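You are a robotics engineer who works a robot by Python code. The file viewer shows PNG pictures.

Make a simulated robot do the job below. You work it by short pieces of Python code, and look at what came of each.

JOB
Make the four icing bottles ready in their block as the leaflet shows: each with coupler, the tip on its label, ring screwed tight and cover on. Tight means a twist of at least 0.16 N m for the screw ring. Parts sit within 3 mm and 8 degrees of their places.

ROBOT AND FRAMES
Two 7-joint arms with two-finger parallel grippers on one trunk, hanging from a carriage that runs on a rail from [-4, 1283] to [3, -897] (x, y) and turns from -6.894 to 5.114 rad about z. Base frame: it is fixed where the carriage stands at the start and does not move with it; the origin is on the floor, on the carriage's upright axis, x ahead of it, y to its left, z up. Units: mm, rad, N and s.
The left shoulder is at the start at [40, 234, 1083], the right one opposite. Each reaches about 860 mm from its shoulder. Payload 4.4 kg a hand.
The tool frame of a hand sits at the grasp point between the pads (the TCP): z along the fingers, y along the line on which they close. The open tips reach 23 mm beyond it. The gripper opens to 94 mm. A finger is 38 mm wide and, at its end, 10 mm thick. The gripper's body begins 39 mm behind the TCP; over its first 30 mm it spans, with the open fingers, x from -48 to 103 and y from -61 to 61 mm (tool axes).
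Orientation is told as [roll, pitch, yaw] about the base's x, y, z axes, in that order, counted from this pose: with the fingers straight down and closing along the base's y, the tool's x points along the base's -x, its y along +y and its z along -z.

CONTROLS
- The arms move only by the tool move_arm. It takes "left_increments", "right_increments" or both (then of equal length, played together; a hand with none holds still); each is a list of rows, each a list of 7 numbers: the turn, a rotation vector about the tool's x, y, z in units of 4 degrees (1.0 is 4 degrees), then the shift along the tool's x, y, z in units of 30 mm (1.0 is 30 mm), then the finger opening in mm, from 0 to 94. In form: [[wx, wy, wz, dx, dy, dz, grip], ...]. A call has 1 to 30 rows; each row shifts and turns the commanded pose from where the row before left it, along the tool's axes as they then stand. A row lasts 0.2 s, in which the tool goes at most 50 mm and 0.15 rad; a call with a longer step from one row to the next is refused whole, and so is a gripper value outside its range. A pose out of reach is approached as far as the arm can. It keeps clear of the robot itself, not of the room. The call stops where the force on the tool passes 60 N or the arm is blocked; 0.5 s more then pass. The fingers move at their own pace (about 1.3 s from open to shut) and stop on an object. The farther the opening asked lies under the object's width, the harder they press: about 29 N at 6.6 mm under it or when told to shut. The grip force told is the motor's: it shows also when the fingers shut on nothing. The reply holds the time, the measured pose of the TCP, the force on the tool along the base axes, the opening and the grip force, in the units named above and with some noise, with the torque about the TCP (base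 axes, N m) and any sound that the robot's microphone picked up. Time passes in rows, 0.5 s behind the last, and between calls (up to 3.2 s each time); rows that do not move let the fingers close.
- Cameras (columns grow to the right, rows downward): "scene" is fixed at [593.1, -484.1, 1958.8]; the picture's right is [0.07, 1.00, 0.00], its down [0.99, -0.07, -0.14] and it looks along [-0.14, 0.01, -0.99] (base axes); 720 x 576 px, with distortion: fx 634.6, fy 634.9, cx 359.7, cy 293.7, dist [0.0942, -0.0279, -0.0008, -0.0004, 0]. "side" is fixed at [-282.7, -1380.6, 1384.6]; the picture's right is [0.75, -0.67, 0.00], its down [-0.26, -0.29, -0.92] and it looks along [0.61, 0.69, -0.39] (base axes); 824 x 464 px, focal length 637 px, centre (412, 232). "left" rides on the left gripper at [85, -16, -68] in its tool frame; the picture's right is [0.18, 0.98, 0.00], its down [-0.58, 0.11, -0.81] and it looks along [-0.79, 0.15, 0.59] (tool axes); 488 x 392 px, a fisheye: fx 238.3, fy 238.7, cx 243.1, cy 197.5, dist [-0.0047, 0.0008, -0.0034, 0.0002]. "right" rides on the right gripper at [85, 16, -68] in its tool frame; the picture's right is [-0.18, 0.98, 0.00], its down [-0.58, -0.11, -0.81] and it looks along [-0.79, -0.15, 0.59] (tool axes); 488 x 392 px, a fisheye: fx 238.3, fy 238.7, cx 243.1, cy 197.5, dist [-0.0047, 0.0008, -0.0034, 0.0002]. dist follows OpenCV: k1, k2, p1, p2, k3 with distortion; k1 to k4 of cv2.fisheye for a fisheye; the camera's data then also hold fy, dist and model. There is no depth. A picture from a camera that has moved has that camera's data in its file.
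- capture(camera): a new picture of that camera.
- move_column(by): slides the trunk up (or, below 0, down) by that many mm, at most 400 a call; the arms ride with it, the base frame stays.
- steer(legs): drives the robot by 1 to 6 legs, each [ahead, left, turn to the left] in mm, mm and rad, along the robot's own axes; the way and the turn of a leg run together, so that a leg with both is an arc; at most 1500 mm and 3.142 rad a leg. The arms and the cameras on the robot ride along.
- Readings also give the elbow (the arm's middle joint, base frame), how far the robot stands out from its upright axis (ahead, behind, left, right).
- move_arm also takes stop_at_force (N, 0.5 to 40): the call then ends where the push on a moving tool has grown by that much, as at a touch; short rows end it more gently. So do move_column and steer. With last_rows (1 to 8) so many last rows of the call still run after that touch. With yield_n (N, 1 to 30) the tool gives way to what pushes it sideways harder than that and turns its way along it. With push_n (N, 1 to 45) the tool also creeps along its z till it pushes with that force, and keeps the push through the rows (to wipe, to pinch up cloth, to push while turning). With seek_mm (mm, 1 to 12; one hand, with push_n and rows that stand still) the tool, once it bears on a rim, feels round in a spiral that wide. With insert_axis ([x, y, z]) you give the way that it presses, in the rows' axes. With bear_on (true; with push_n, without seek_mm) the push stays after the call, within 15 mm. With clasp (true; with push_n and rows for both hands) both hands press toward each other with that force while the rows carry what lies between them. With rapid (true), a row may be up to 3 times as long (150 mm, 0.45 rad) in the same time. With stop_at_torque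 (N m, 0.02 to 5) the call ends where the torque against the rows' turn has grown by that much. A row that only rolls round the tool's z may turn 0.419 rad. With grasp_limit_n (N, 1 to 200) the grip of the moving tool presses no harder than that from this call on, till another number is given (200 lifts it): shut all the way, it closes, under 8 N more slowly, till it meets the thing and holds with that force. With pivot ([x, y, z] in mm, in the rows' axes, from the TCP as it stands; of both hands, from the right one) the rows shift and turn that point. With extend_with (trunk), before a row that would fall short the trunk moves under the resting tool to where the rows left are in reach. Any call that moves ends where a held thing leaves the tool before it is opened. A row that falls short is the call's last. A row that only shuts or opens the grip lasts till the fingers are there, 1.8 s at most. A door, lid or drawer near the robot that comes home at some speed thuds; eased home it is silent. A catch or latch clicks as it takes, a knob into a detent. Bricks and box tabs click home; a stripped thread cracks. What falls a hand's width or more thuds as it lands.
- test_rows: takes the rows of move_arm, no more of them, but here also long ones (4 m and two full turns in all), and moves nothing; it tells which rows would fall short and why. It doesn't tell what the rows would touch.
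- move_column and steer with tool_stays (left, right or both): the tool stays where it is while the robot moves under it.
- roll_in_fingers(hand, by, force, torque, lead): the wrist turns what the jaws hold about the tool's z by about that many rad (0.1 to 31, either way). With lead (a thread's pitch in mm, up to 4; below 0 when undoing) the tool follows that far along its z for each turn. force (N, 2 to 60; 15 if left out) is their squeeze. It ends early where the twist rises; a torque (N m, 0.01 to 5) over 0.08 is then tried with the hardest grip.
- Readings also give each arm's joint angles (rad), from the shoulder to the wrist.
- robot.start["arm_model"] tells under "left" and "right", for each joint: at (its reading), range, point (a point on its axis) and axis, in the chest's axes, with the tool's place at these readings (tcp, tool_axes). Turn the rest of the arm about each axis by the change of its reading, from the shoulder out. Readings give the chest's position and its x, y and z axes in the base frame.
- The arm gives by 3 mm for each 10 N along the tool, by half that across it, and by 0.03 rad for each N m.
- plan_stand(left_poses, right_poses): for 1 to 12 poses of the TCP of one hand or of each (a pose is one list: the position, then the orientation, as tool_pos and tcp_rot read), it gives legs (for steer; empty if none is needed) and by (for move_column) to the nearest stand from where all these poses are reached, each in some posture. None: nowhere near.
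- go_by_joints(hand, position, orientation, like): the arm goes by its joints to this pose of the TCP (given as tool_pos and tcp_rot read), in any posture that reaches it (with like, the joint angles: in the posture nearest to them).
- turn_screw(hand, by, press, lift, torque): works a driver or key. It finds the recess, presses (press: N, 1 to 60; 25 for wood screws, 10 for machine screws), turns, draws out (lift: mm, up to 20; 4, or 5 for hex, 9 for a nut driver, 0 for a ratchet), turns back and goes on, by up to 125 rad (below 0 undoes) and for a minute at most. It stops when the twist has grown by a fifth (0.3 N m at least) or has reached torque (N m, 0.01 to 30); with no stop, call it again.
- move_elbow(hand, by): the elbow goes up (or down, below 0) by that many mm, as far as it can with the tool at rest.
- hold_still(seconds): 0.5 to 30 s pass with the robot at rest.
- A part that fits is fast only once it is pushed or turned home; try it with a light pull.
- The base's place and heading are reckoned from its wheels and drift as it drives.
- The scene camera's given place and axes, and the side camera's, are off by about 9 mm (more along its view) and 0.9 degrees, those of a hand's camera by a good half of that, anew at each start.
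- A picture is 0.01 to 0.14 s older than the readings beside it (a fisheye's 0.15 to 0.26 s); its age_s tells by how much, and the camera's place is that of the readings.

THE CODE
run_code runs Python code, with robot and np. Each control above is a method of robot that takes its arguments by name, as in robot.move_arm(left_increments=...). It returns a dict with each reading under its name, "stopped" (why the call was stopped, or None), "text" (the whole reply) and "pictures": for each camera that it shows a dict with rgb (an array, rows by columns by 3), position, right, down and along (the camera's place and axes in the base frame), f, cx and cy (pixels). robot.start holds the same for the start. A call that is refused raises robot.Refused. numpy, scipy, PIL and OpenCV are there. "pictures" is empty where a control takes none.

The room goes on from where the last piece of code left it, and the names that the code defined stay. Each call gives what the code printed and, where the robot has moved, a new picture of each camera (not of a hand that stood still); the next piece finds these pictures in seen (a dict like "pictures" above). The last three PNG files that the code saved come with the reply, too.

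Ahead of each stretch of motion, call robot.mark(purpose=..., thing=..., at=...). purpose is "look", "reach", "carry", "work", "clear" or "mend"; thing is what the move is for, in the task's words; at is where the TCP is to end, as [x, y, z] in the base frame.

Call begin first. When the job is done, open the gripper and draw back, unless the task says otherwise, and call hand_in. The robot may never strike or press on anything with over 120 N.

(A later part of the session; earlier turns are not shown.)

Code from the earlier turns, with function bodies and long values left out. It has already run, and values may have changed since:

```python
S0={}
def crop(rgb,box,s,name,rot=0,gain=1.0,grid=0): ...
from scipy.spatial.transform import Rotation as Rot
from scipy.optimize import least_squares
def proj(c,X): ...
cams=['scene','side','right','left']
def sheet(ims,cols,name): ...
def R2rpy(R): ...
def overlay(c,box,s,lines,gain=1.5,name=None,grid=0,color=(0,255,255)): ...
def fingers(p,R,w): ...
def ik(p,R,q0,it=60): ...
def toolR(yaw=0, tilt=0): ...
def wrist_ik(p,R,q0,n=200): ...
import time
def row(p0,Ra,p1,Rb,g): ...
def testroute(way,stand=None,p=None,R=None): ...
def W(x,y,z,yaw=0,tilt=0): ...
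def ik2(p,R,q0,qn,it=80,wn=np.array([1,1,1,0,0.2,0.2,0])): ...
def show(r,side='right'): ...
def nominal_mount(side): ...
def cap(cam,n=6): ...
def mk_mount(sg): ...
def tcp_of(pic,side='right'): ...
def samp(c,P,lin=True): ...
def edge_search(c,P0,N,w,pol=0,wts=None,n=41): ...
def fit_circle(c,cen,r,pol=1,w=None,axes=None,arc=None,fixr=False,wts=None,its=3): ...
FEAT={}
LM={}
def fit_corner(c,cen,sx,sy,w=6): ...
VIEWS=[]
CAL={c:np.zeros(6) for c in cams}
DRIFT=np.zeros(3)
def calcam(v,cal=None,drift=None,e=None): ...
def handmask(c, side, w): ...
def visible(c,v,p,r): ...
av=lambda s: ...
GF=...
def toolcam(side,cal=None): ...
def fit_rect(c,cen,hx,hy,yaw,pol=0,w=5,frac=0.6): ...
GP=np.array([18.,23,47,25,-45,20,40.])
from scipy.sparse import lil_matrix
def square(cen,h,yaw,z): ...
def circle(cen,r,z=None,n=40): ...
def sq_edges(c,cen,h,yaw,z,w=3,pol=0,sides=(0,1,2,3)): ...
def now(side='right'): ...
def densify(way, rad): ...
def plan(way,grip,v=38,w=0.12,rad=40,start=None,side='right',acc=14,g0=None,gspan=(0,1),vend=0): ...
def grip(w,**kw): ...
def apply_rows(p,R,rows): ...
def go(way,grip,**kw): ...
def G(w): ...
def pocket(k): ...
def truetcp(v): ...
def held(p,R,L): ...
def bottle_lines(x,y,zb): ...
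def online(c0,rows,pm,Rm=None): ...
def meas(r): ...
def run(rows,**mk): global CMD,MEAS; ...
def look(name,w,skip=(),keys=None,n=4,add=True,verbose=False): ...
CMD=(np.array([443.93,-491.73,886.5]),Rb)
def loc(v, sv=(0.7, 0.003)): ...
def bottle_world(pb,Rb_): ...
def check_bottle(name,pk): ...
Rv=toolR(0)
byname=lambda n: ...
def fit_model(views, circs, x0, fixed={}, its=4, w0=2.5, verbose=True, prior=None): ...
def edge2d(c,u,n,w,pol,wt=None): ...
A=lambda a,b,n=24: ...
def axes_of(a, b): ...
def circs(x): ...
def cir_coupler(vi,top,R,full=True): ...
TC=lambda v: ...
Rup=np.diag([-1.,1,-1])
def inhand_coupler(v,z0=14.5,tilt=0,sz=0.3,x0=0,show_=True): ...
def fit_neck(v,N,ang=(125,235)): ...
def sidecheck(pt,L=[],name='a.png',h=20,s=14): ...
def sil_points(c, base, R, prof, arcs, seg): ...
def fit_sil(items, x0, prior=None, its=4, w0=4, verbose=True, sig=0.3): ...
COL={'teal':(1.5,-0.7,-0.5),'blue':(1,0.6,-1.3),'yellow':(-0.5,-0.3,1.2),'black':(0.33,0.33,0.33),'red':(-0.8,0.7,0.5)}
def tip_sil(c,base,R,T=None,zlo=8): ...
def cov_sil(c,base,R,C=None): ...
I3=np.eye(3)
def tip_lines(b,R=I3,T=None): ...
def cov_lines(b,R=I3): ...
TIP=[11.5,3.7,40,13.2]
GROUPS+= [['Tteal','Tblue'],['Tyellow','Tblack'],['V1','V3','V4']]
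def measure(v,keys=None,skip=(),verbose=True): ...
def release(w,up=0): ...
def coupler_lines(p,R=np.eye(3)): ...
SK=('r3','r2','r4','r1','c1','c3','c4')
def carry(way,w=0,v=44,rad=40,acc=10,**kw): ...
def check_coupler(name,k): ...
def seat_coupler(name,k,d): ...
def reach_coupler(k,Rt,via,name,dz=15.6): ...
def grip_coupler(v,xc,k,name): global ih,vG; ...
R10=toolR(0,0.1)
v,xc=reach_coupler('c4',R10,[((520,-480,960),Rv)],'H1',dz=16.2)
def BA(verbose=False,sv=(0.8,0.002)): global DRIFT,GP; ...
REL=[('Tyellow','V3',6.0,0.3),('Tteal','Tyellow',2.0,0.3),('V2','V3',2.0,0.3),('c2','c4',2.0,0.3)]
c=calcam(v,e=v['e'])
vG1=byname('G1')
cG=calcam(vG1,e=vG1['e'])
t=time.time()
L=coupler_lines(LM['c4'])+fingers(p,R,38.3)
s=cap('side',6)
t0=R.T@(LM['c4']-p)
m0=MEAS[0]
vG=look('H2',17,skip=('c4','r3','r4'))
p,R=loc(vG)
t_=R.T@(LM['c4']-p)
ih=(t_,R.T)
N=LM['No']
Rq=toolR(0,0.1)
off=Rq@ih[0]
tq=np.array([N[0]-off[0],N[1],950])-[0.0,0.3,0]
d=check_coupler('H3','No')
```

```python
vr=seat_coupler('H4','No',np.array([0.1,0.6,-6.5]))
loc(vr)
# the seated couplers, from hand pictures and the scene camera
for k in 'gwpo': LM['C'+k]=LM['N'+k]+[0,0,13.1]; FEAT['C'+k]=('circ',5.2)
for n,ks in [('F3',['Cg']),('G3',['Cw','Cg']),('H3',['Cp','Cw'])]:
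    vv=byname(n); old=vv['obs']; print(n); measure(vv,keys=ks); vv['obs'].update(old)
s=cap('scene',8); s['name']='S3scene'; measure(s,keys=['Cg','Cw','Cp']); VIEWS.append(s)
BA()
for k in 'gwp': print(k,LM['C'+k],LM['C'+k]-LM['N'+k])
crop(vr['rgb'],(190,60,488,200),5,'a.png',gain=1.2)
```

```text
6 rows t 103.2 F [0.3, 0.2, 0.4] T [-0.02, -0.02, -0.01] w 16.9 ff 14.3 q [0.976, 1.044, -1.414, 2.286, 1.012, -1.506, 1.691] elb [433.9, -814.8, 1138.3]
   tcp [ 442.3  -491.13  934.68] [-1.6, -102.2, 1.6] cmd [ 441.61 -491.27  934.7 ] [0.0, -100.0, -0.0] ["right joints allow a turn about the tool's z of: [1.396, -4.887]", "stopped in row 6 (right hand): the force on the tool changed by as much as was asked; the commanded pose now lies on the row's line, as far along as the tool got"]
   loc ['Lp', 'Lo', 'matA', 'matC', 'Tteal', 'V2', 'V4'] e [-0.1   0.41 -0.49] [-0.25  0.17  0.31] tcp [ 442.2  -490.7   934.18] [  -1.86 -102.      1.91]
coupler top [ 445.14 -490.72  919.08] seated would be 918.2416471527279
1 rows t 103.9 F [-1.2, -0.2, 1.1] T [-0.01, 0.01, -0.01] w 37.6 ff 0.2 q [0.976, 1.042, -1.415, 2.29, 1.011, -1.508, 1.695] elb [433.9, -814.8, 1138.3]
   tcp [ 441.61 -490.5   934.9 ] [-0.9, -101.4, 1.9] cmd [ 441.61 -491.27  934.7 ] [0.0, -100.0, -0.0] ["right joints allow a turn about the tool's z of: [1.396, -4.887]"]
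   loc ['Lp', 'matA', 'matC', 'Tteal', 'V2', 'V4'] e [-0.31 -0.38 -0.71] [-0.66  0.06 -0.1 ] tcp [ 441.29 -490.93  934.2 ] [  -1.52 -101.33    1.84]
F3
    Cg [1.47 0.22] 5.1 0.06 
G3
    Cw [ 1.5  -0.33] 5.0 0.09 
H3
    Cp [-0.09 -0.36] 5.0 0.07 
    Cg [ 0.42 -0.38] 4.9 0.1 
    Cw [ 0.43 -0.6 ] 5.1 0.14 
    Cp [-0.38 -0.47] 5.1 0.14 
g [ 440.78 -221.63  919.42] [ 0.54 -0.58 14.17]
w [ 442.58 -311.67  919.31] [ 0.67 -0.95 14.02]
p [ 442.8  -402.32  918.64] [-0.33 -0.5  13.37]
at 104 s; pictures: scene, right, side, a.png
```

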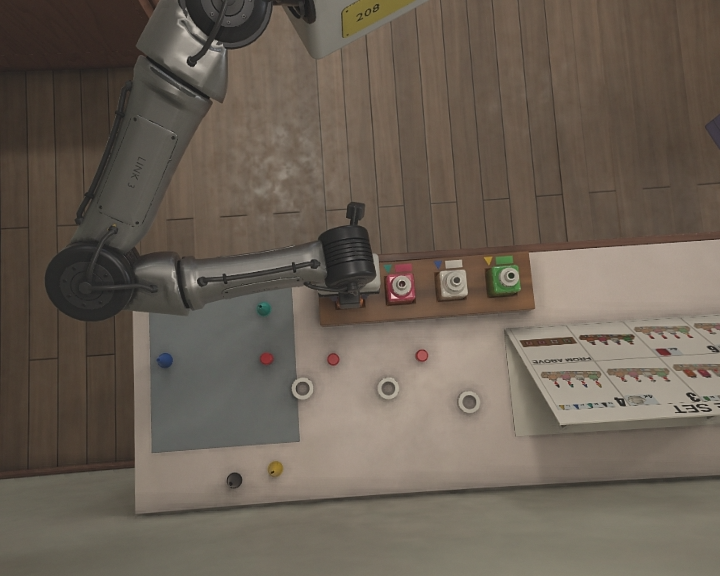

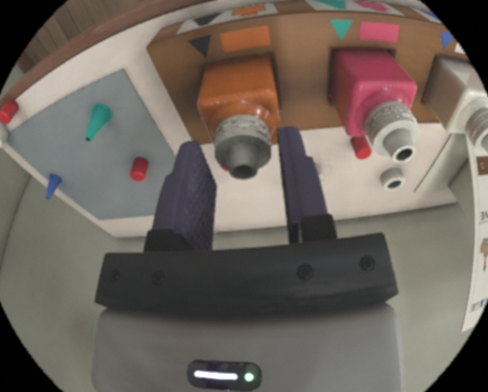

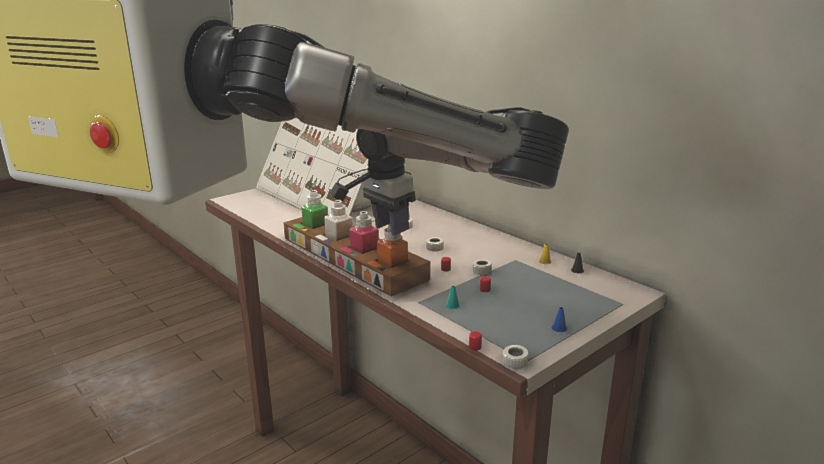

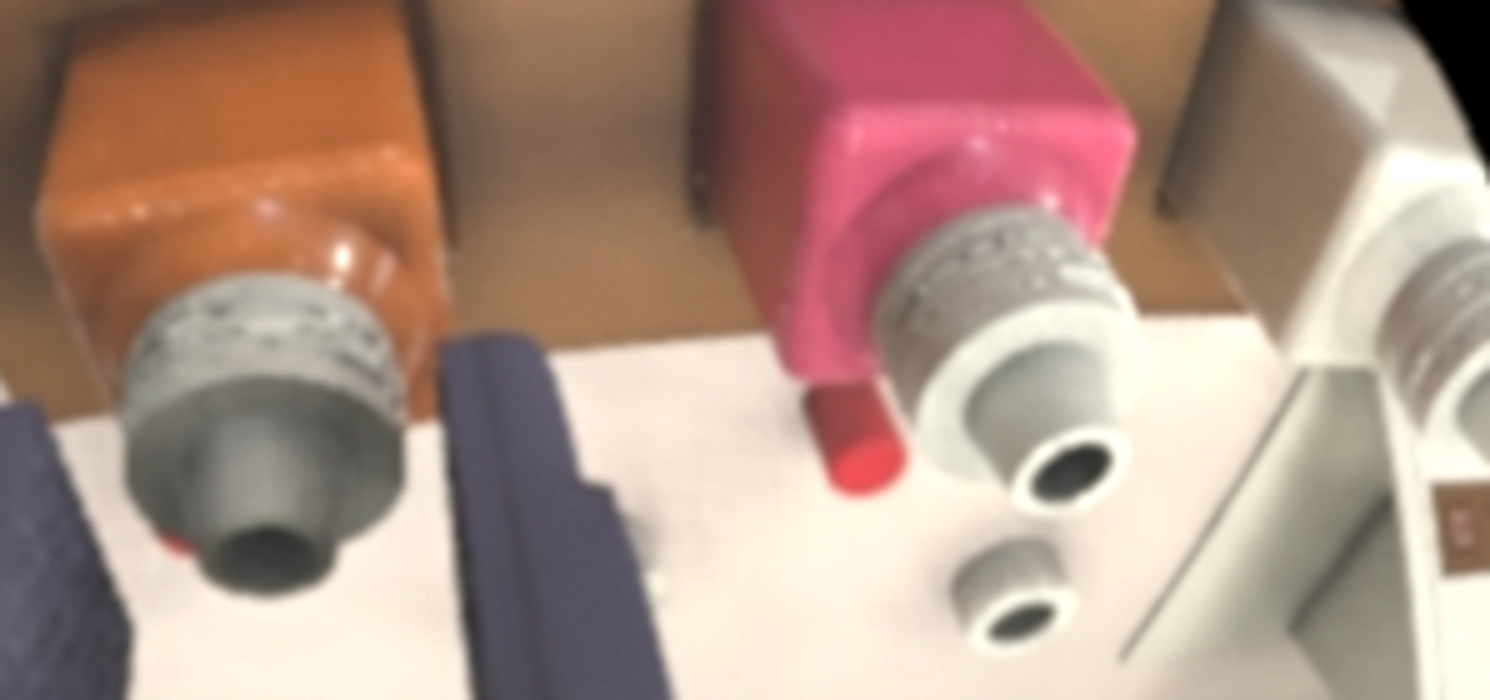

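```python
FEAT.pop('Co',None)
def tipbase(k): return LM['T'+k]-[0,0,18]
def reach_tip(k,Rt,via,name,up=972,hh=8.5):
    b=tipbase(k); tp=b+[0,0,hh]-Rt[:,2]*23-[0.2,0.5,0]
    robot.mark(purpose='reach',thing=k+' tip',at=[*map(float,tp)])
    r=carry([((*CMD[0][:2],up),CMD[1])]+via+[(tp+[0,0,75],Rt),(tp,Rt)],w=38,rad=[25]+[80]*len(via)+[30])
    v=look(name,38,verbose=True,skip=('T'+k,)); p,R=loc(v); c=calcam(v,e=v['e']); c['mask']=None
    x=fit_sil(lambda x:[(c,tip_sil(c,x,I3),1,COL[k])],b,prior=lambda x:(x[2]-b[2])/0.4)
    print('base',b,'seen',x,'in tool',R.T@(x-p))
    overlay(c,(195,105,290,215),6,tip_lines(x),gain=1.3,name='a.png')
    return v,x
v,xb=reach_tip('teal',Rv,[((452,-570,955),Rv)],'I1')
```

```text
12 rows t 106.6 F [-0.3, -1.1, 0.1] T [-0.01, -0.01, -0.05] w 37.6 ff 0.1 q [0.719, 1.36, -1.47, 2.08, 1.002, -1.04, 1.316] elb [360.6, -908.5, 1171.1]
   tcp [ 456.77 -650.    831.09] [1.2, -4.8, 1.6] cmd [ 456.7  -649.48  832.33] [-0.0, 0.0, 0.0] ["right joints allow a turn about the tool's z of: [1.745, -4.363]"]
    r3 [-0.16  0.85] 11.4 0.63 REJ
    Tblue [-0.48  0.14] [0.14 1.  ] 
   loc ['Tblue'] e [0.09 0.06 0.05] [-0.09 -0.28  0.5 ] tcp [ 456.88 -649.91  831.16] [ 1.12 -5.09  2.1 ]
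fit [ 457.93 -648.6   798.98] med px, used [0.2  0.98] sd [0.28 0.07 0.36]
base [ 456.9  -648.98  800.83] seen [ 457.93 -648.6   798.98] in tool [-0.89  1.27 32.19]
at 107 s; pictures: scene, right, side, a.png
```

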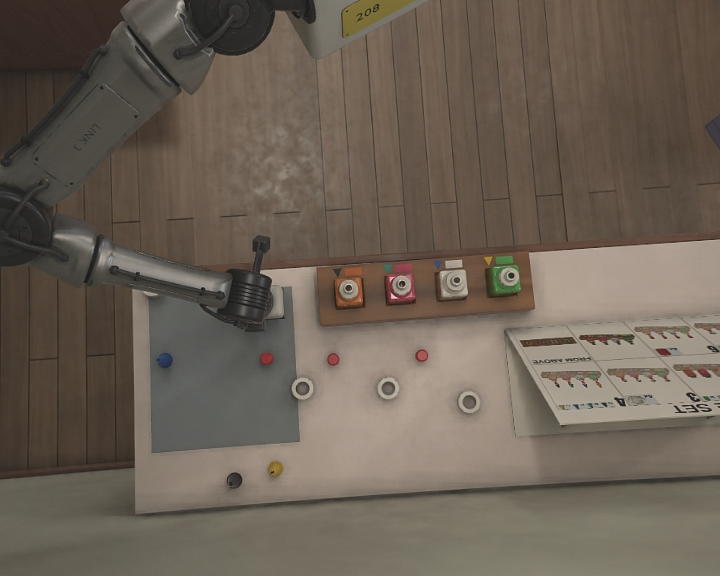

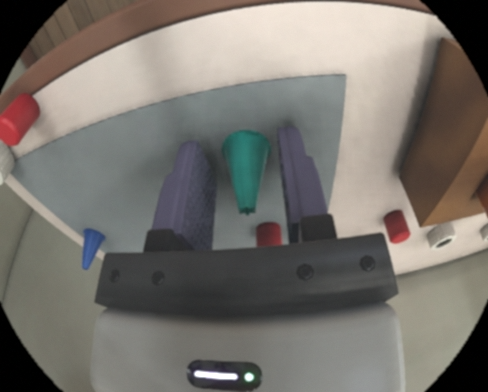

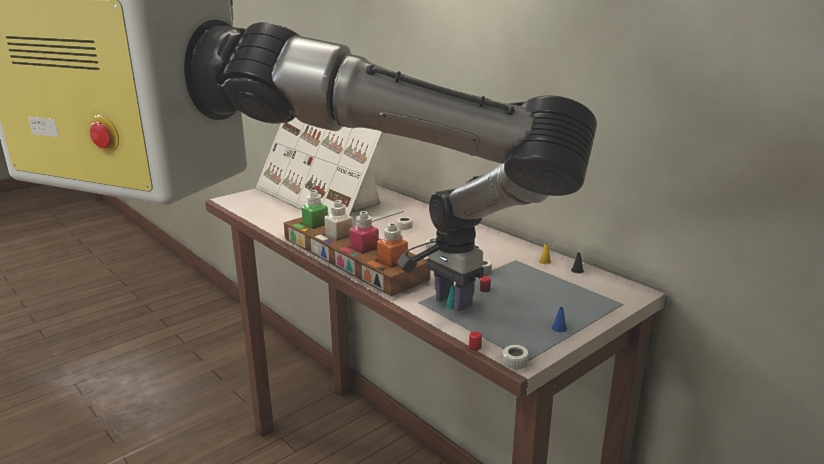

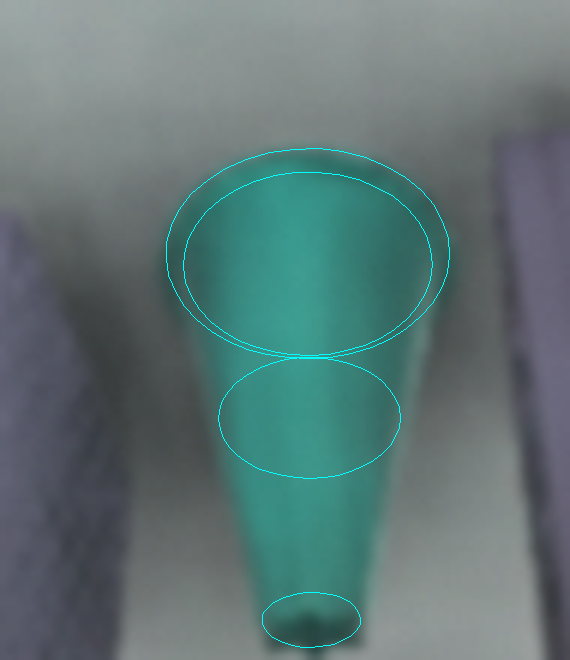

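```python
def grip_tip(v,xb,k,name):
    global ih,vG
    p,R=truetcp(v); t0=R.T@(xb-p); m0=MEAS[0]
    r=run([row(*CMD,CMD[0]+CMD[1]@[0,t0[1],0],CMD[1],30),G(0)],grasp_limit_n=12)
    vG=look(name,r['right_grip_width'],skip=('T'+k,),add=False); t_=t0-R.T@(MEAS[0]-m0); t_[1]=0
    ih=(t_,R.T); print('in hand',ih[0]); FEAT.pop('T'+k,None)
    tc=TC(vG); overlay(tc,(195,105,290,225),6,tip_lines(ih[0],ih[1]),gain=1.5,name='b.png')
grip_tip(v,xb,'teal','I2')
```

```text
2 rows t 108.2 F [-0.1, -0.1, -1.0] T [0.02, 0.01, 0.02] w 20.6 ff 10.2 q [0.721, 1.356, -1.466, 2.077, 1.011, -1.045, 1.311] elb [361.4, -908.4, 1169.6]
   tcp [ 457.62 -649.11  832.12] [0.9, -1.3, 2.6] cmd [ 456.7  -648.21  832.33] [-0.0, 0.0, 0.0] ["right joints allow a turn about the tool's z of: [1.745, -4.363]"]
in hand [-0.02  0.   33.21]
at 108 s; pictures: scene, right, side, b.png
```

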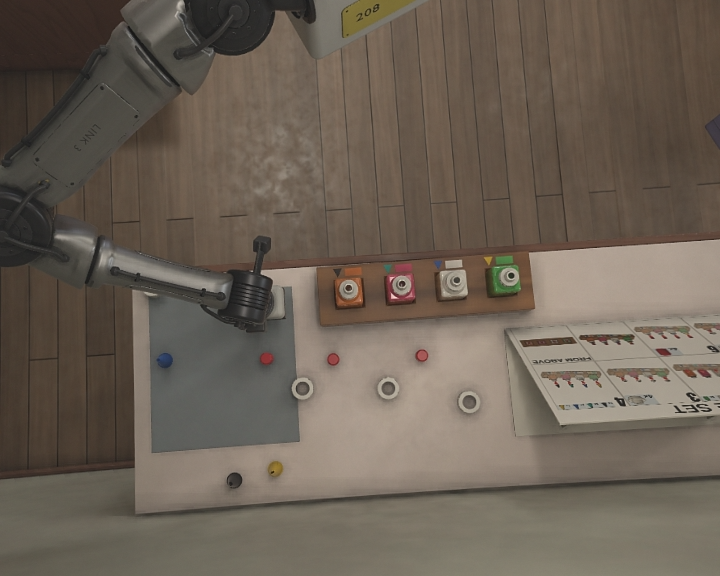

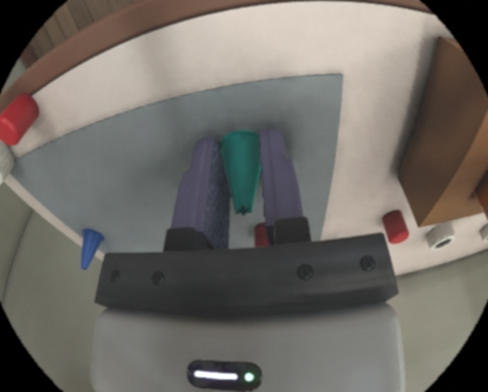

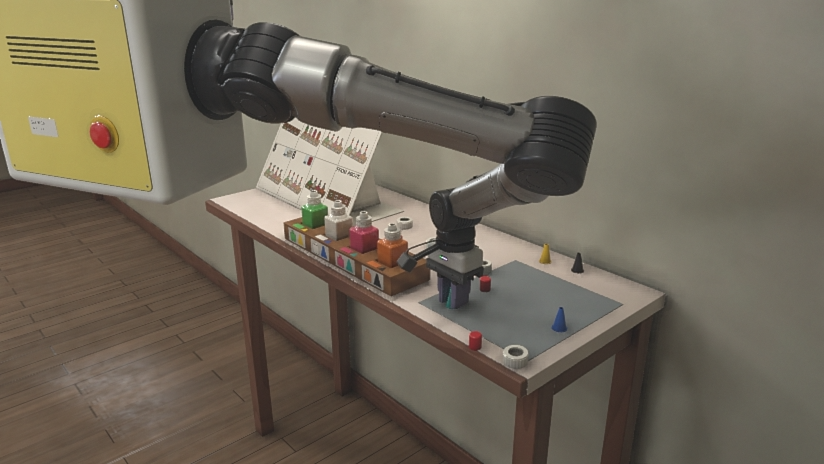

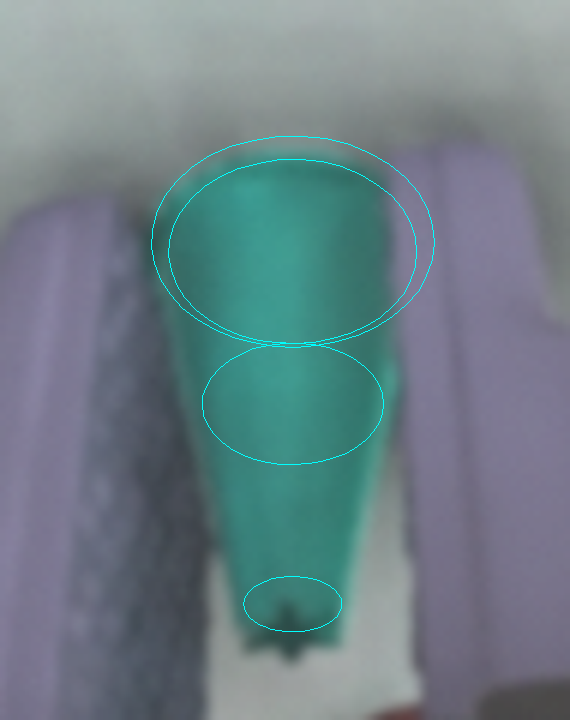

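```python
def inhand_tip(v,k,z0,tilt=0,show_=None,sz=0.5):
    tc=TC(v); tc['mask']=None
    RR=lambda x: Rot.from_rotvec([x[4],x[3],0]).as_matrix()@Rot.from_euler('y',-tilt).as_matrix()@Rup
    def items(x):
        r0,r1,h,rf=TIP; rr=lambda z:r0+(r1-r0)*z/h
        return [(tc,sil_points(tc,x[:3],RR(x),None,[(rf,0.3,-35,20,12),(r1,h,150,210,5)],[((rr(20),20),(rr(36),36),10)]),1,COL[k])]
    x=fit_sil(items,[0,0,z0,0,0],prior=lambda x:np.array([(x[2]-z0)/sz,x[3]/0.05,x[4]/0.05]),w0=4)
    return x[:3],RR(x)
print(Rot.from_euler('y',-0.1).as_matrix()@Rup-toolR(0,0.1).T)
ih=inhand_tip(vG,'teal',31.5)
def carry_tip(k,C,via,Rq,name,what):
    global ih
    off=Rq@ih[0]; tq=LM[C]+[0,0,5.5]-off-[0,0.3,0]
    robot.mark(purpose='carry',thing=k+' tip onto the coupler of the '+what+' bottle',at=[*map(float,tq[:2]),float(tq[2]-16)])
    r=carry(via+[(tq+[0,0,24],Rq),(tq,Rq)],rad=[45]+[70]*(len(via)-1)+[18])
    v=look(name,r['right_grip_width'],skip=SK+(C,)); p,R=loc(v)
    tilt=-R2rpy(Rq)[1]; ih=inhand_tip(v,k,ih[0][2],tilt)
    b=p+R@ih[0]; Rw=R@ih[1]; print('tip base',b,'axis',Rw[:,2],'coupler',LM[C])
    L=tip_lines(b,Rw)+coupler_lines(LM[C])[1:4]
    sheet([overlay(calcam(v,e=v['e']),(200,95,285,225),5,L,gain=1.3),crop(vG['rgb'],(200,95,285,225),5,None,gain=1.3,grid=10),sidecheck(b,L,h=18,s=13)],3,'a.png')
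    return LM[C]-b
d=carry_tip('teal','Cp',[(CMD[0]+[0,0,115],Rv),((448,-530,980),Rv)],Rv,'I3','pink')
```

```text
[[ 0.   0.   0.2]
 [ 0.   0.   0. ]
 [-0.2  0.   0. ]]
fit [ 0.5   0.37 30.01 -0.04 -0.  ] med px, used [0.13 1.  ] sd [0.29 0.26 0.61 0.02 0.01]
14 rows t 111.2 F [0.3, 1.4, -0.3] T [-0.01, 0.0, -0.02] w 20.6 ff 10.4 q [1.059, 0.798, -1.377, 2.135, 1.178, -1.604, 1.74] elb [470.7, -729.6, 1119.6]
   tcp [ 443.19 -403.15  953.67] [1.9, -0.9, 2.5] cmd [ 443.3  -402.99  954.16] [0.0, 0.0, 0.0] ["right joints allow a turn about the tool's z of: [1.396, -4.887]"]
   loc ['Lw', 'Lp', 'Lo', 'matA', 'matC', 'Cw', 'V2'] e [ 0.56 -0.28  1.23] [-0.72 -0.57 -0.27] tcp [ 443.79 -403.51  954.96] [ 1.21 -1.43  2.19]
fit [-0.46 -0.2  31.84  0.   -0.  ] med px, used [0.12 1.  ] sd [0.27 0.2  0.54 0.02 0.01]
tip base [ 444.3  -403.66  923.12] axis [ 0. -0.  1.] coupler [ 442.8  -402.32  918.64]
at 111 s; pictures: scene, right, side, a.png
```

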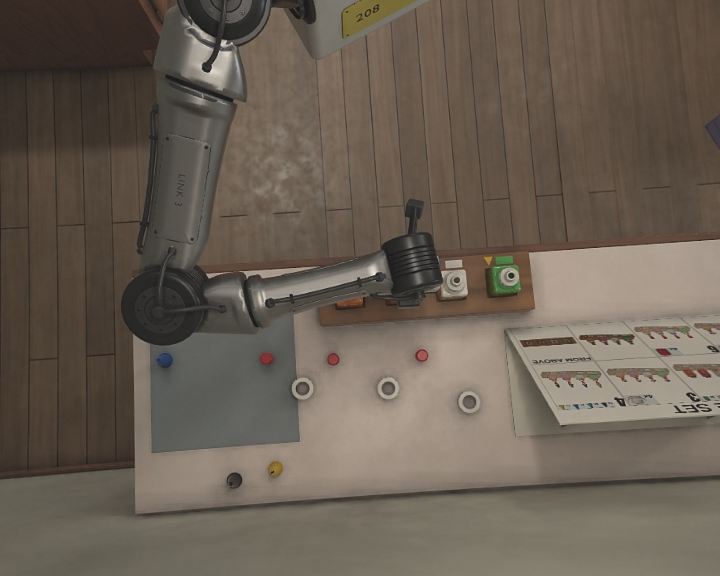

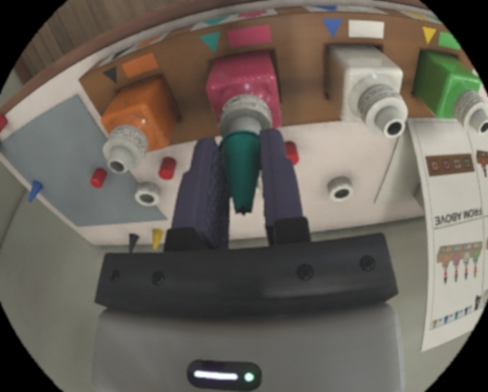

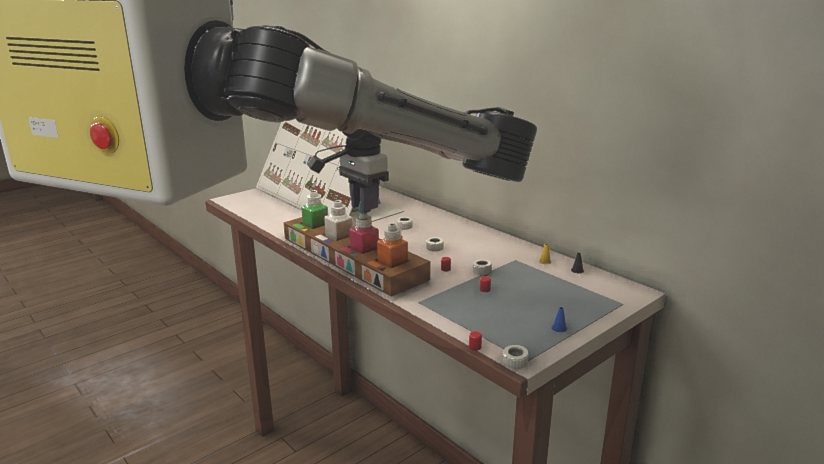

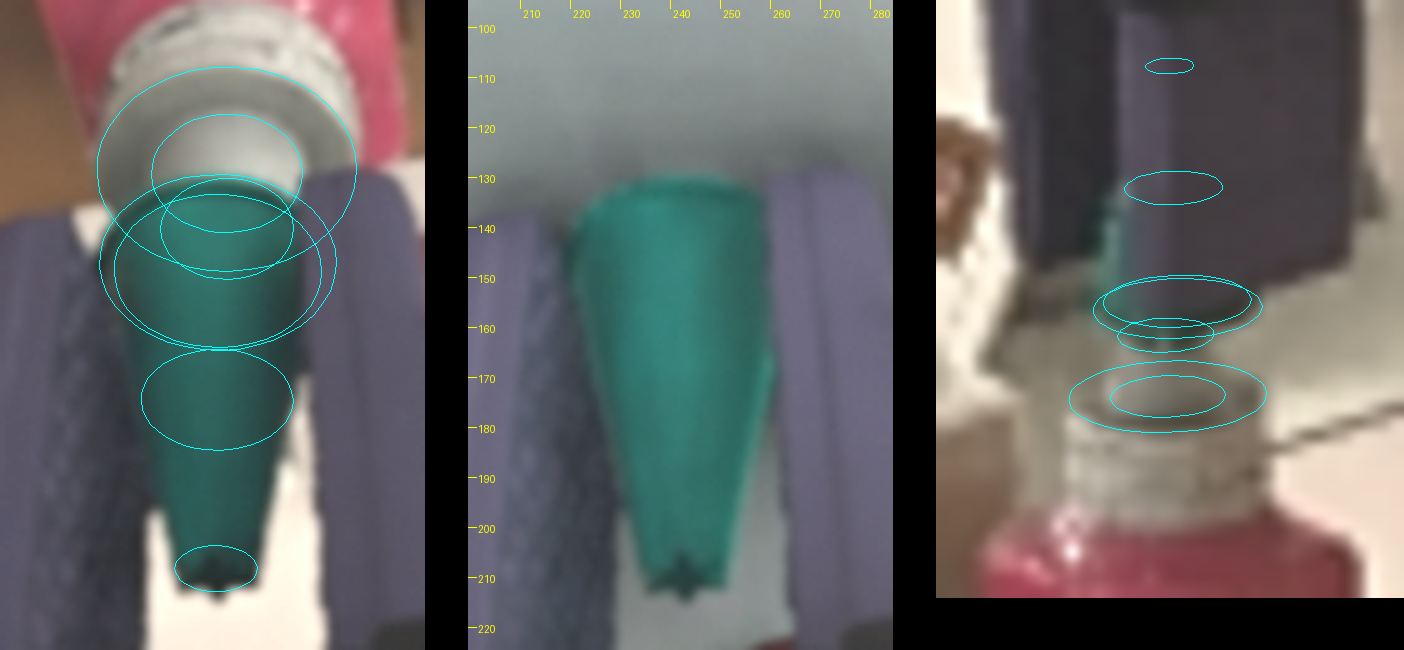

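```python
def inhand_tip(v,k,z0,tilt=0,sz=0.5):
    tc=TC(v); tc['mask']=None
    RR=lambda x: Rot.from_rotvec([x[4],x[3],0]).as_matrix()@toolR(0,tilt).T
    def items(x):
        r0,r1,h,rf=TIP; rr=lambda z:r0+(r1-r0)*z/h
        return [(tc,sil_points(tc,x[:3],RR(x),None,[(rf,0.3,-35,20,12),(r1,h,150,210,5)],[((rr(20),20),(rr(36),36),10)]),1,COL[k])]
    x=fit_sil(items,[z0*np.tan(tilt)-23*np.sin(tilt),0,z0,0,0],prior=lambda x:np.array([(x[2]-z0)/sz,x[3]/0.03,x[4]/0.03]),w0=4)
    return x[:3],RR(x)
def seat_tip(name,C,d,k):
    c0=CMD[0]+[d[0]*0.85,d[1]*0.85,0]
    r=go([(c0+[0,0,-4],CMD[1]),(c0+[0,0,d[2]-10.5-5],CMD[1])],0,v=5,acc=5,rad=1,stop_at_force=5)
    v=look(name,r['right_grip_width'],skip=SK+(C,),add=False); p,R=loc(v)
    t_,Rt_=inhand_tip(v,k,ih[0][2],-R2rpy(CMD[1])[1]); b=p+R@t_
    print('tip base',b,'axis',(R@Rt_)[:,2],'flange top',LM[C]-[0,0,10.5])
    sheet([overlay(calcam(v,e=v['e']),(200,95,285,225),5,tip_lines(b,R@Rt_),gain=1.3),crop(v['rgb'],(200,95,285,225),5,None,gain=1.3),sidecheck(b,[],h=18,s=13)],3,'a.png')
    return b,r
b,r=seat_tip('I4','Cp',d,'teal')
```

```text
5 rows t 112.9 F [0.3, 0.2, 0.4] T [0.01, 0.0, -0.02] w 20.6 ff 10.6 q [1.033, 0.789, -1.389, 2.115, 1.143, -1.583, 1.735] elb [469.2, -729.5, 1111.0]
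   tcp [ 442.66 -401.66  938.5 ] [2.2, -1.9, 2.7] cmd [ 442.02 -401.85  938.53] [0.0, 0.0, 0.0] ["right joints allow a turn about the tool's z of: [1.396, -4.887]", "stopped in row 5 (right hand): the force on the tool changed by as much as was asked; the commanded pose now lies on the row's line, as far along as the tool got"]
   loc ['Lw', 'Lp', 'Lo', 'matA', 'matC', 'Cw', 'V2', 'V3'] e [-0.03 -0.44 -0.23] [-0.3   0.92 -0.51] tcp [ 442.56 -402.17  938.19] [ 1.89 -0.95  2.22]
fit [ 0.81  0.27 31.67  0.03 -0.02] med px, used [0.14 1.  ] sd [0.25 0.17 0.38 0.02 0.01]
tip base [ 441.78 -401.84  906.52] axis [ 0.03 -0.02  1.  ] flange top [ 442.8  -402.32  908.14]
at 113 s; pictures: scene, right, side, a.png
```

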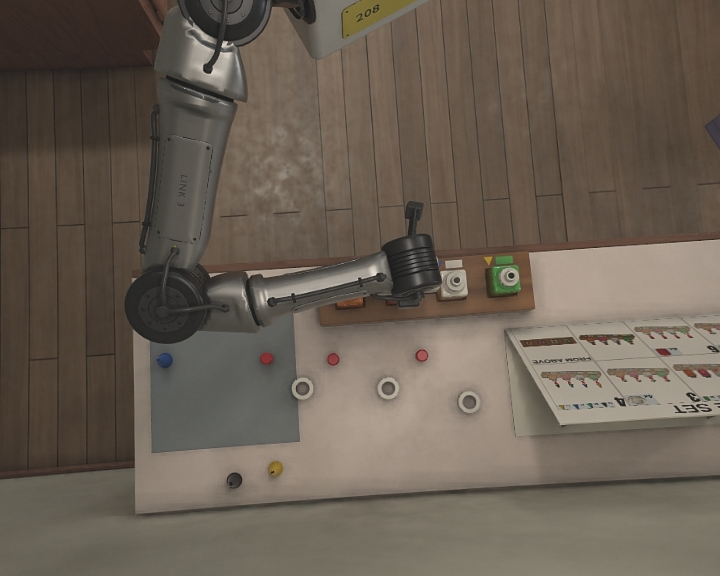

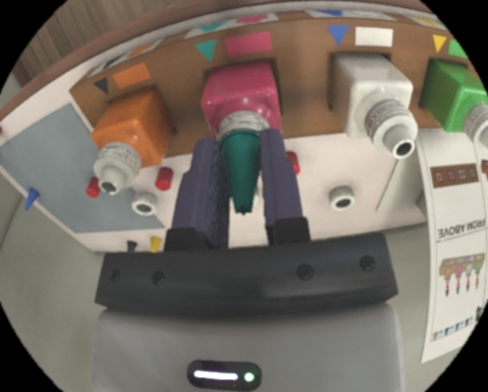

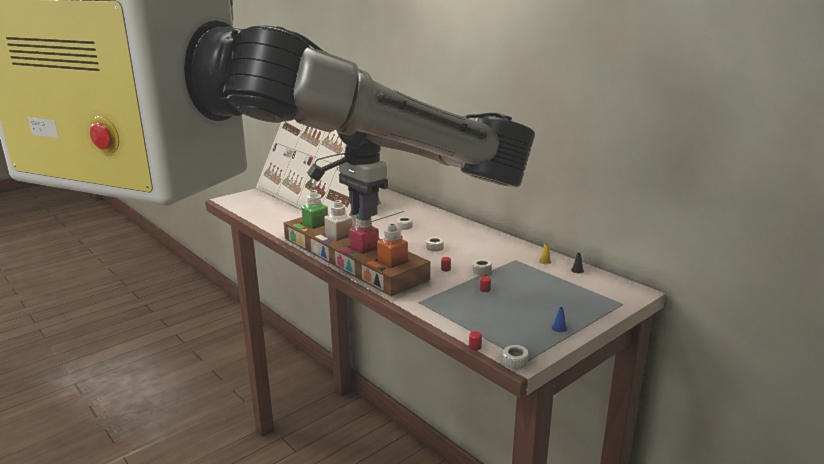

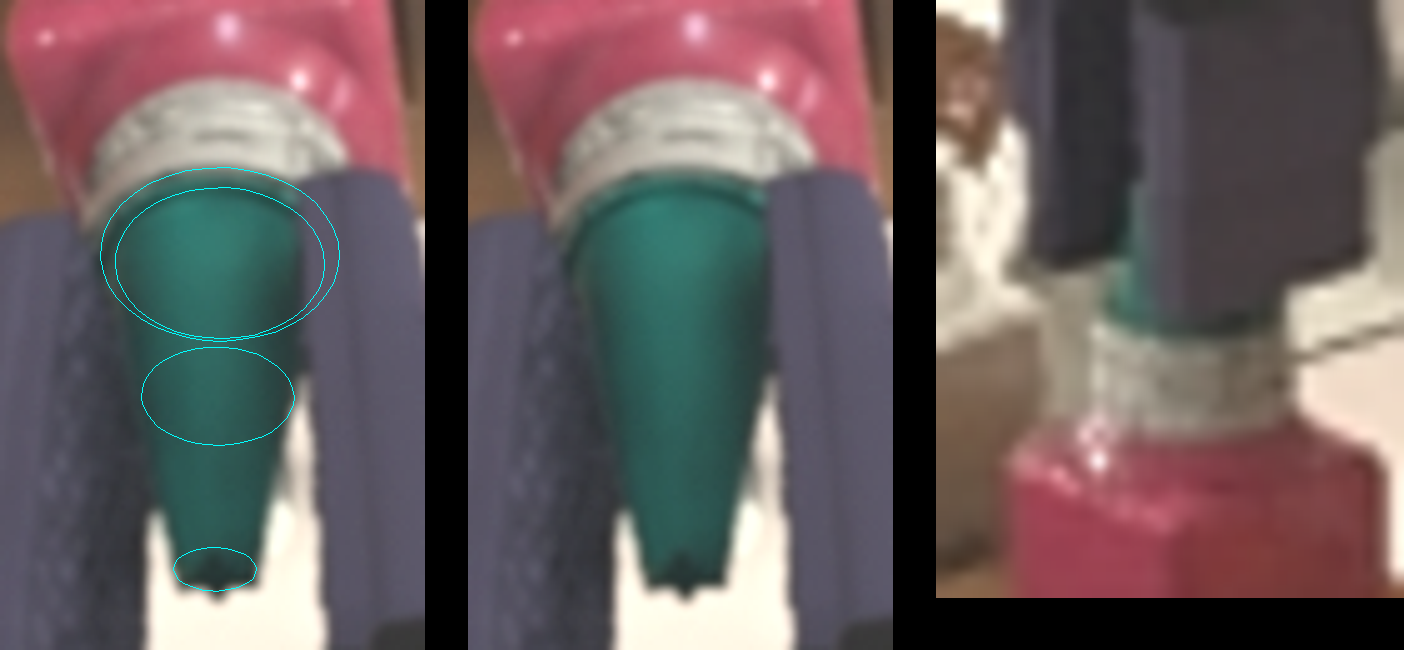

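```python
def letgo(thing,w=38):
    robot.mark(purpose='clear',thing=thing,at=[*map(float,CMD[0][:2]),float(CMD[0][2]+45)])
    return run([G(w)])
r=letgo('teal tip on the pink bottle'); FEAT.pop('Cp',None)
R12=toolR(0,0.12)
v,xb=reach_tip('yellow',R12,[((540,-460,985),Rv)],'J1',up=992)
```

```text
1 rows t 113.7 F [-0.5, 0.3, 0.3] T [0.02, 0.02, -0.01] w 37.4 ff 0.0 q [1.033, 0.789, -1.391, 2.115, 1.143, -1.583, 1.735] elb [469.2, -729.5, 1111.0]
   tcp [ 442.66 -401.72  938.4 ] [2.1, -1.8, 2.7] cmd [ 442.02 -401.85  938.53] [0.0, 0.0, 0.0] ["right joints allow a turn about the tool's z of: [1.396, -4.887]"]
17 rows t 117.5 F [-0.1, 0.6, 0.0] T [0.0, 0.01, -0.01] w 37.4 ff 0.1 q [0.949, 0.922, -1.279, 1.061, 1.272, -1.105, 0.599] elb [447.1, -780.0, 1115.1]
   tcp [ 737.59 -640.61  831.  ] [-3.5, -122.5, 4.6] cmd [ 738.15 -641.31  830.18] [0.0, -120.0, -0.0] ["right joints allow a turn about the tool's z of: [2.443, -3.491]"]
   loc [] e [0. 0. 0.] [0. 0. 0.] tcp [ 737.59 -640.61  831.  ] [  -3.5  -122.54    4.62]
fit [ 740.99 -641.49  798.81] med px, used [0.08 1.  ] sd [0.2  0.05 0.18]
base [ 741.1  -640.81  798.84] seen [ 740.99 -641.49  798.81] in tool [ 0.56 -0.78 32.37]
at 117 s; pictures: scene, right, side, a.png
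```

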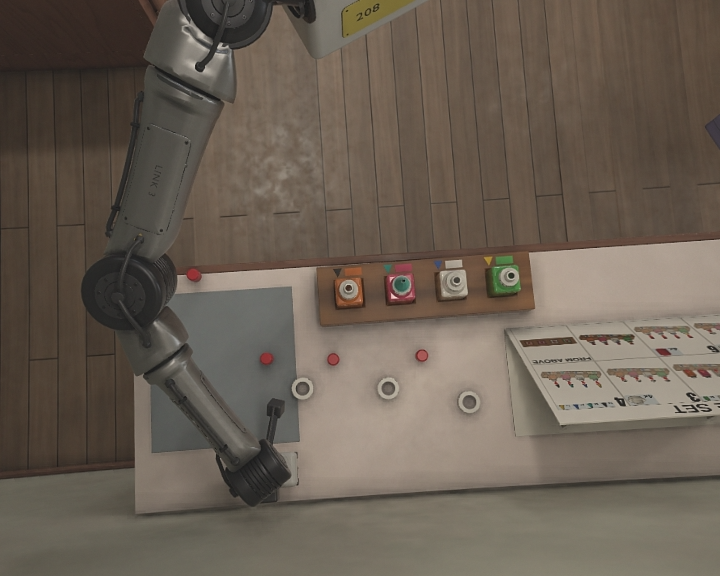

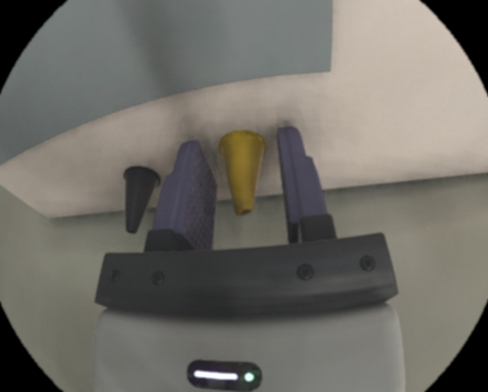

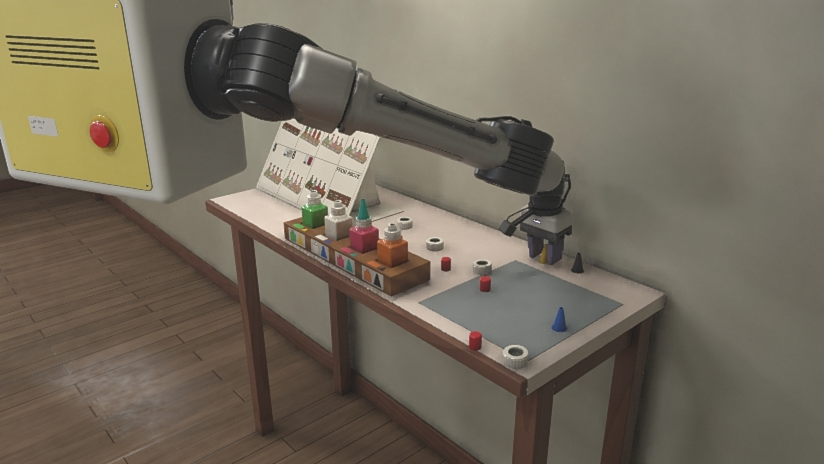

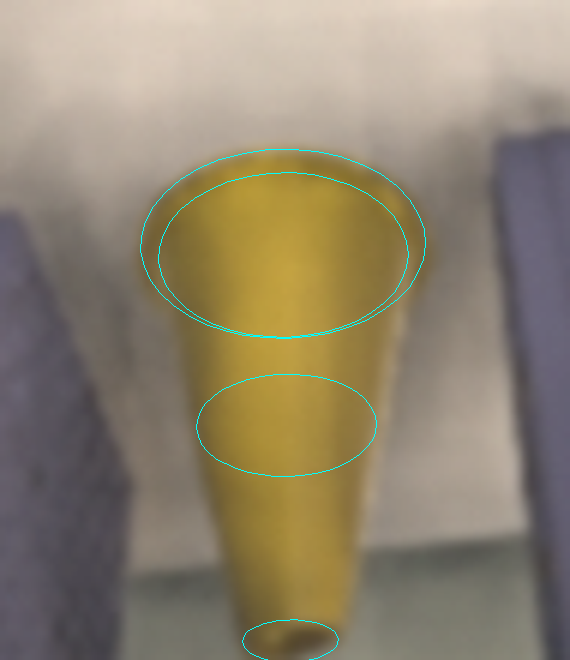

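```python
def grip_tip(v,xb,k,name):
    global ih,vG
    p,R=truetcp(v); t0=R.T@(xb-p)
    r=run([row(*CMD,CMD[0]+CMD[1]@[0,t0[1],0],CMD[1],30),G(0)],grasp_limit_n=12)
    assert 17<r['right_grip_width']<23
    vG=look(name,r['right_grip_width'],skip=('T'+k,),add=False); t0[1]=0
    ih=(t0,R.T); print('in hand',ih[0]); FEAT.pop('T'+k,None)
grip_tip(v,xb,'yellow','J2')
d=carry_tip('yellow','Cg',[(CMD[0]+[-6,0,90],R12),((560,-385,980),R12)],R12,'J3','green')
```

```text
2 rows t 119.0 F [0.5, -0.7, 1.0] T [-0.01, 0.02, -0.01] w 19.6 ff 10.6 q [0.949, 0.92, -1.278, 1.056, 1.274, -1.107, 0.6] elb [447.1, -780.0, 1115.1]
   tcp [ 738.57 -641.8   830.43] [-4.5, -123.8, 0.3] cmd [ 738.15 -642.09  830.18] [0.0, -120.0, -0.0] ["right joints allow a turn about the tool's z of: [2.443, -3.491]"]
in hand [ 0.56  0.   32.37]
20 rows t 123.2 F [0.5, 1.0, -0.5] T [0.01, 0.0, 0.02] w 19.7 ff 10.1 q [1.138, 0.297, -1.408, 1.738, 1.047, -1.698, 1.826] elb [477.4, -545.7, 1101.4]
   tcp [ 437.64 -221.18  956.16] [-3.7, -124.2, 0.4] cmd [ 437.47 -221.93  957.12] [0.0, -120.0, -0.0] ["right joints allow a turn about the tool's z of: [1.396, -4.887]"]
   loc ['Lg', 'Lw', 'Lp', 'matB', 'Cw', 'V4'] e [ 0.31 -0.54  1.6 ] [-0.98  0.61 -1.57] tcp [ 437.89 -221.92  957.72] [  -4.71 -123.56   -1.  ]
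fit [ 2.56 -0.25 29.4  -0.05  0.  ] med px, used [0.15 1.  ] sd [0.25 0.2  0.52 0.03 0.01]
tip base [ 438.98 -222.31  928.23] axis [-0.06  0.01  1.  ] coupler [ 440.78 -221.63  919.42]
at 123 s; pictures: scene, right, side, a.png
```

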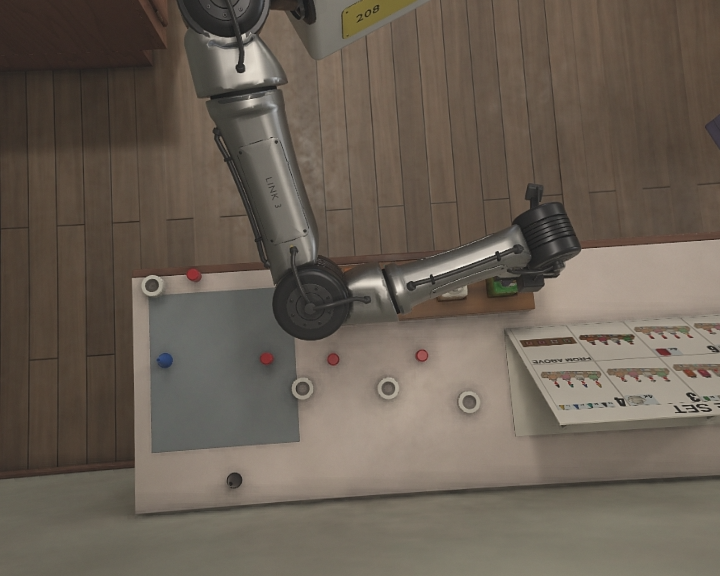

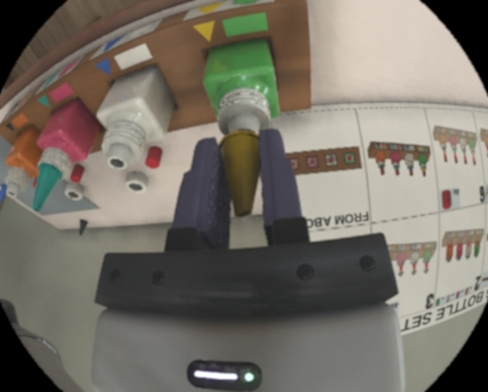

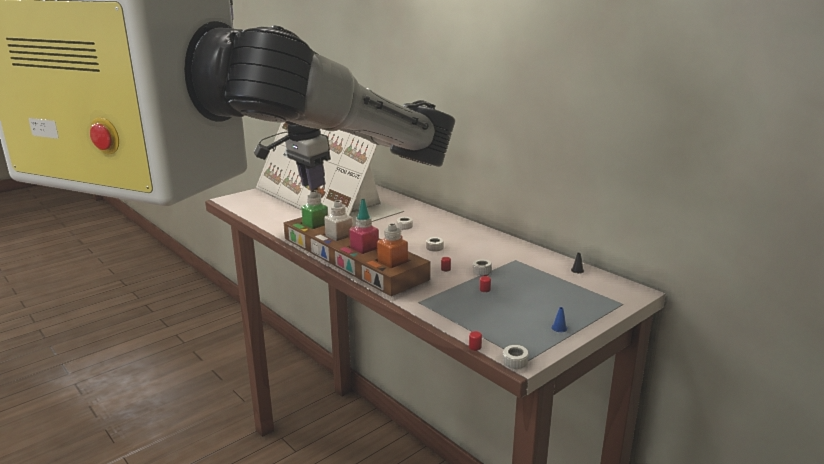

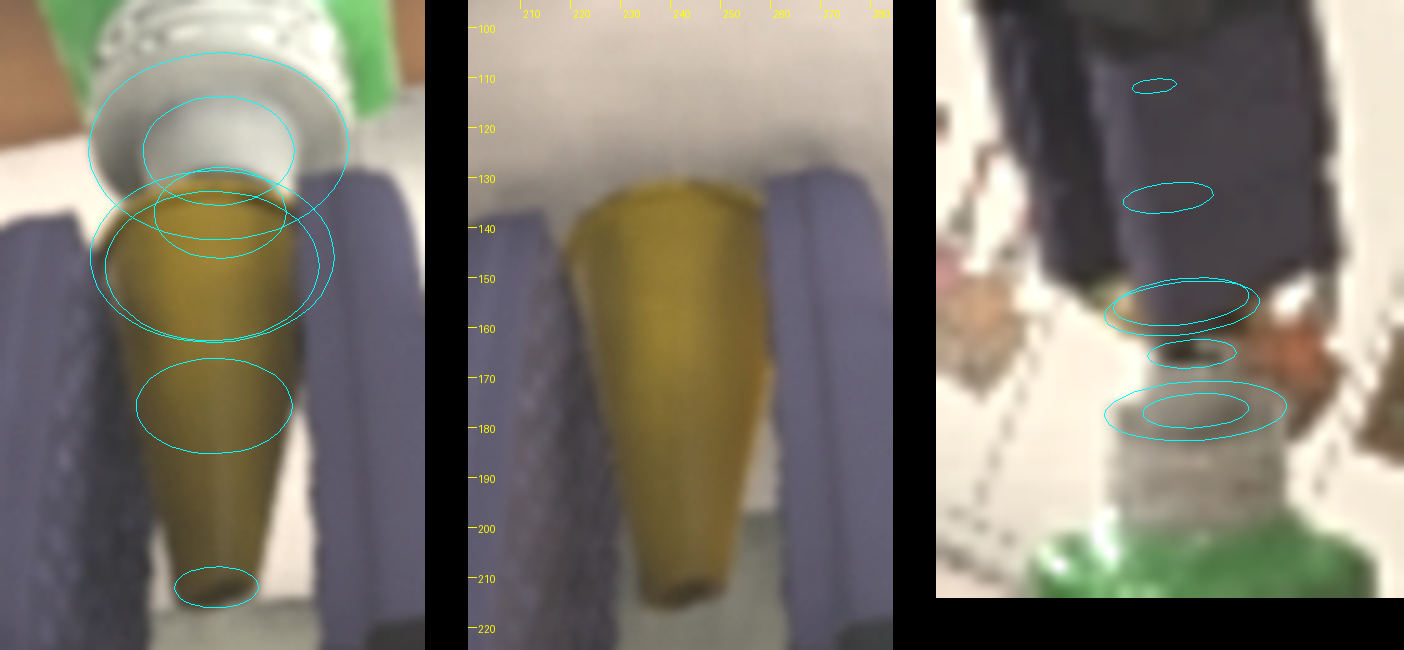

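```python
def fit_sil(items,x0,prior=None,its=4,w0=4,verbose=True,sig=0.5):
    x=np.array(x0,float)
    for it in range(its):
        M=[]
        for c,(P,N,T),pol,wt in items(x):
            u=proj(c,P); tg=proj(c,P+T*0.1)-u; n=np.stack([tg[:,1],-tg[:,0]],1); n/=np.linalg.norm(n,axis=1,keepdims=True)
            n*=np.sign(np.sum(n*(proj(c,P+N*0.1)-u),1))[:,None]
            d,ok=edge2d(c,u,n,w0 if it<2 else 2.0,pol,wt)
            H,W_=c['rgb'].shape[:2]; ok&=(u[:,0]>2)&(u[:,1]>2)&(u[:,0]<W_-3)&(u[:,1]<H-3)
            if c.get('mask') is not None: ok&=c['mask'][np.clip(u[:,1].astype(int),0,H-1),np.clip(u[:,0].astype(int),0,W_-1)]==0
            M.append((u+n*d[:,None],n,ok))
        def raw(x): return np.concatenate([np.sum((proj(c,P)-m)*n,1)[ok] for (c,(P,N,T),pol,wt),(m,n,ok) in zip(items(x),M)])
        def f(x):
            e=raw(x)/sig; e=np.sign(e)*np.sqrt(np.log1p(e*e))
            return np.r_[e,np.atleast_1d(prior(x))] if prior is not None else e
        if sum(m[2].sum() for m in M)<6: return None
        s=least_squares(f,x); x=s.x
    fit_sil.q=(float(np.median(np.abs(raw(x)))),float(np.mean(np.concatenate([m[2] for m in M]))))
    if verbose: print('fit',x,'med px, used',np.round(fit_sil.q,2),'sd',np.sqrt(np.diag(np.linalg.pinv(s.jac.T@s.jac))))
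    return x
v=VIEWS[-1]; p,R=truetcp(v)
print(inhand_tip(v,'yellow',32.37,0.1225,sz=0.3)[0],inhand_tip(vG,'yellow',32.37,0.1225,sz=0.3)[0])
ih=(np.array([0.56,0,32.37]),toolR(0,0.1225).T); b=p+R@ih[0]; d=LM['Cg']-b; print(d)
b,r=seat_tip('J4','Cg',d,'yellow')
```

```text
fit [ 1.18 -0.29 31.89  0.02 -0.02] med px, used [0.48 1.  ] sd [0.34 0.36 0.26 0.02 0.01]
fit [ 0.5  -0.05 31.94  0.02 -0.03] med px, used [0.3 1. ] sd [0.31 0.34 0.25 0.02 0.01]
[ 1.18 -0.29 31.89] [ 0.5  -0.05 31.94]
[-0.55  0.45 -6.11]
6 rows t 125.0 F [0.3, 0.8, -0.2] T [-0.01, 0.0, 0.0] w 19.7 ff 10.9 q [1.112, 0.293, -1.422, 1.719, 1.019, -1.672, 1.815] elb [472.0, -540.7, 1091.6]
   tcp [ 437.25 -221.41  939.35] [-3.3, -123.1, 0.8] cmd [ 437.   -221.55  939.36] [0.0, -120.0, -0.0] ["right joints allow a turn about the tool's z of: [1.396, -4.887]", "stopped in row 6 (right hand): the force on the tool changed by as much as was asked; the commanded pose now lies on the row's line, as far along as the tool got"]
   loc ['Lg', 'Lw', 'Lp', 'matB', 'Cw', 'V3', 'V4'] e [-0.04 -0.22 -0.46] [ 0.14  0.02 -0.18] tcp [ 437.21 -221.64  938.89] [  -3.15 -123.13    0.64]
fit [ 1.16  0.08 31.51  0.01 -0.02] med px, used [0.34 0.97] sd [0.34 0.35 0.35 0.02 0.01]
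tip base [ 439.93 -221.66  907.47] axis [ 0.01 -0.01  1.  ] flange top [ 440.78 -221.63  908.92]
at 125 s; pictures: scene, right, side, a.png
```

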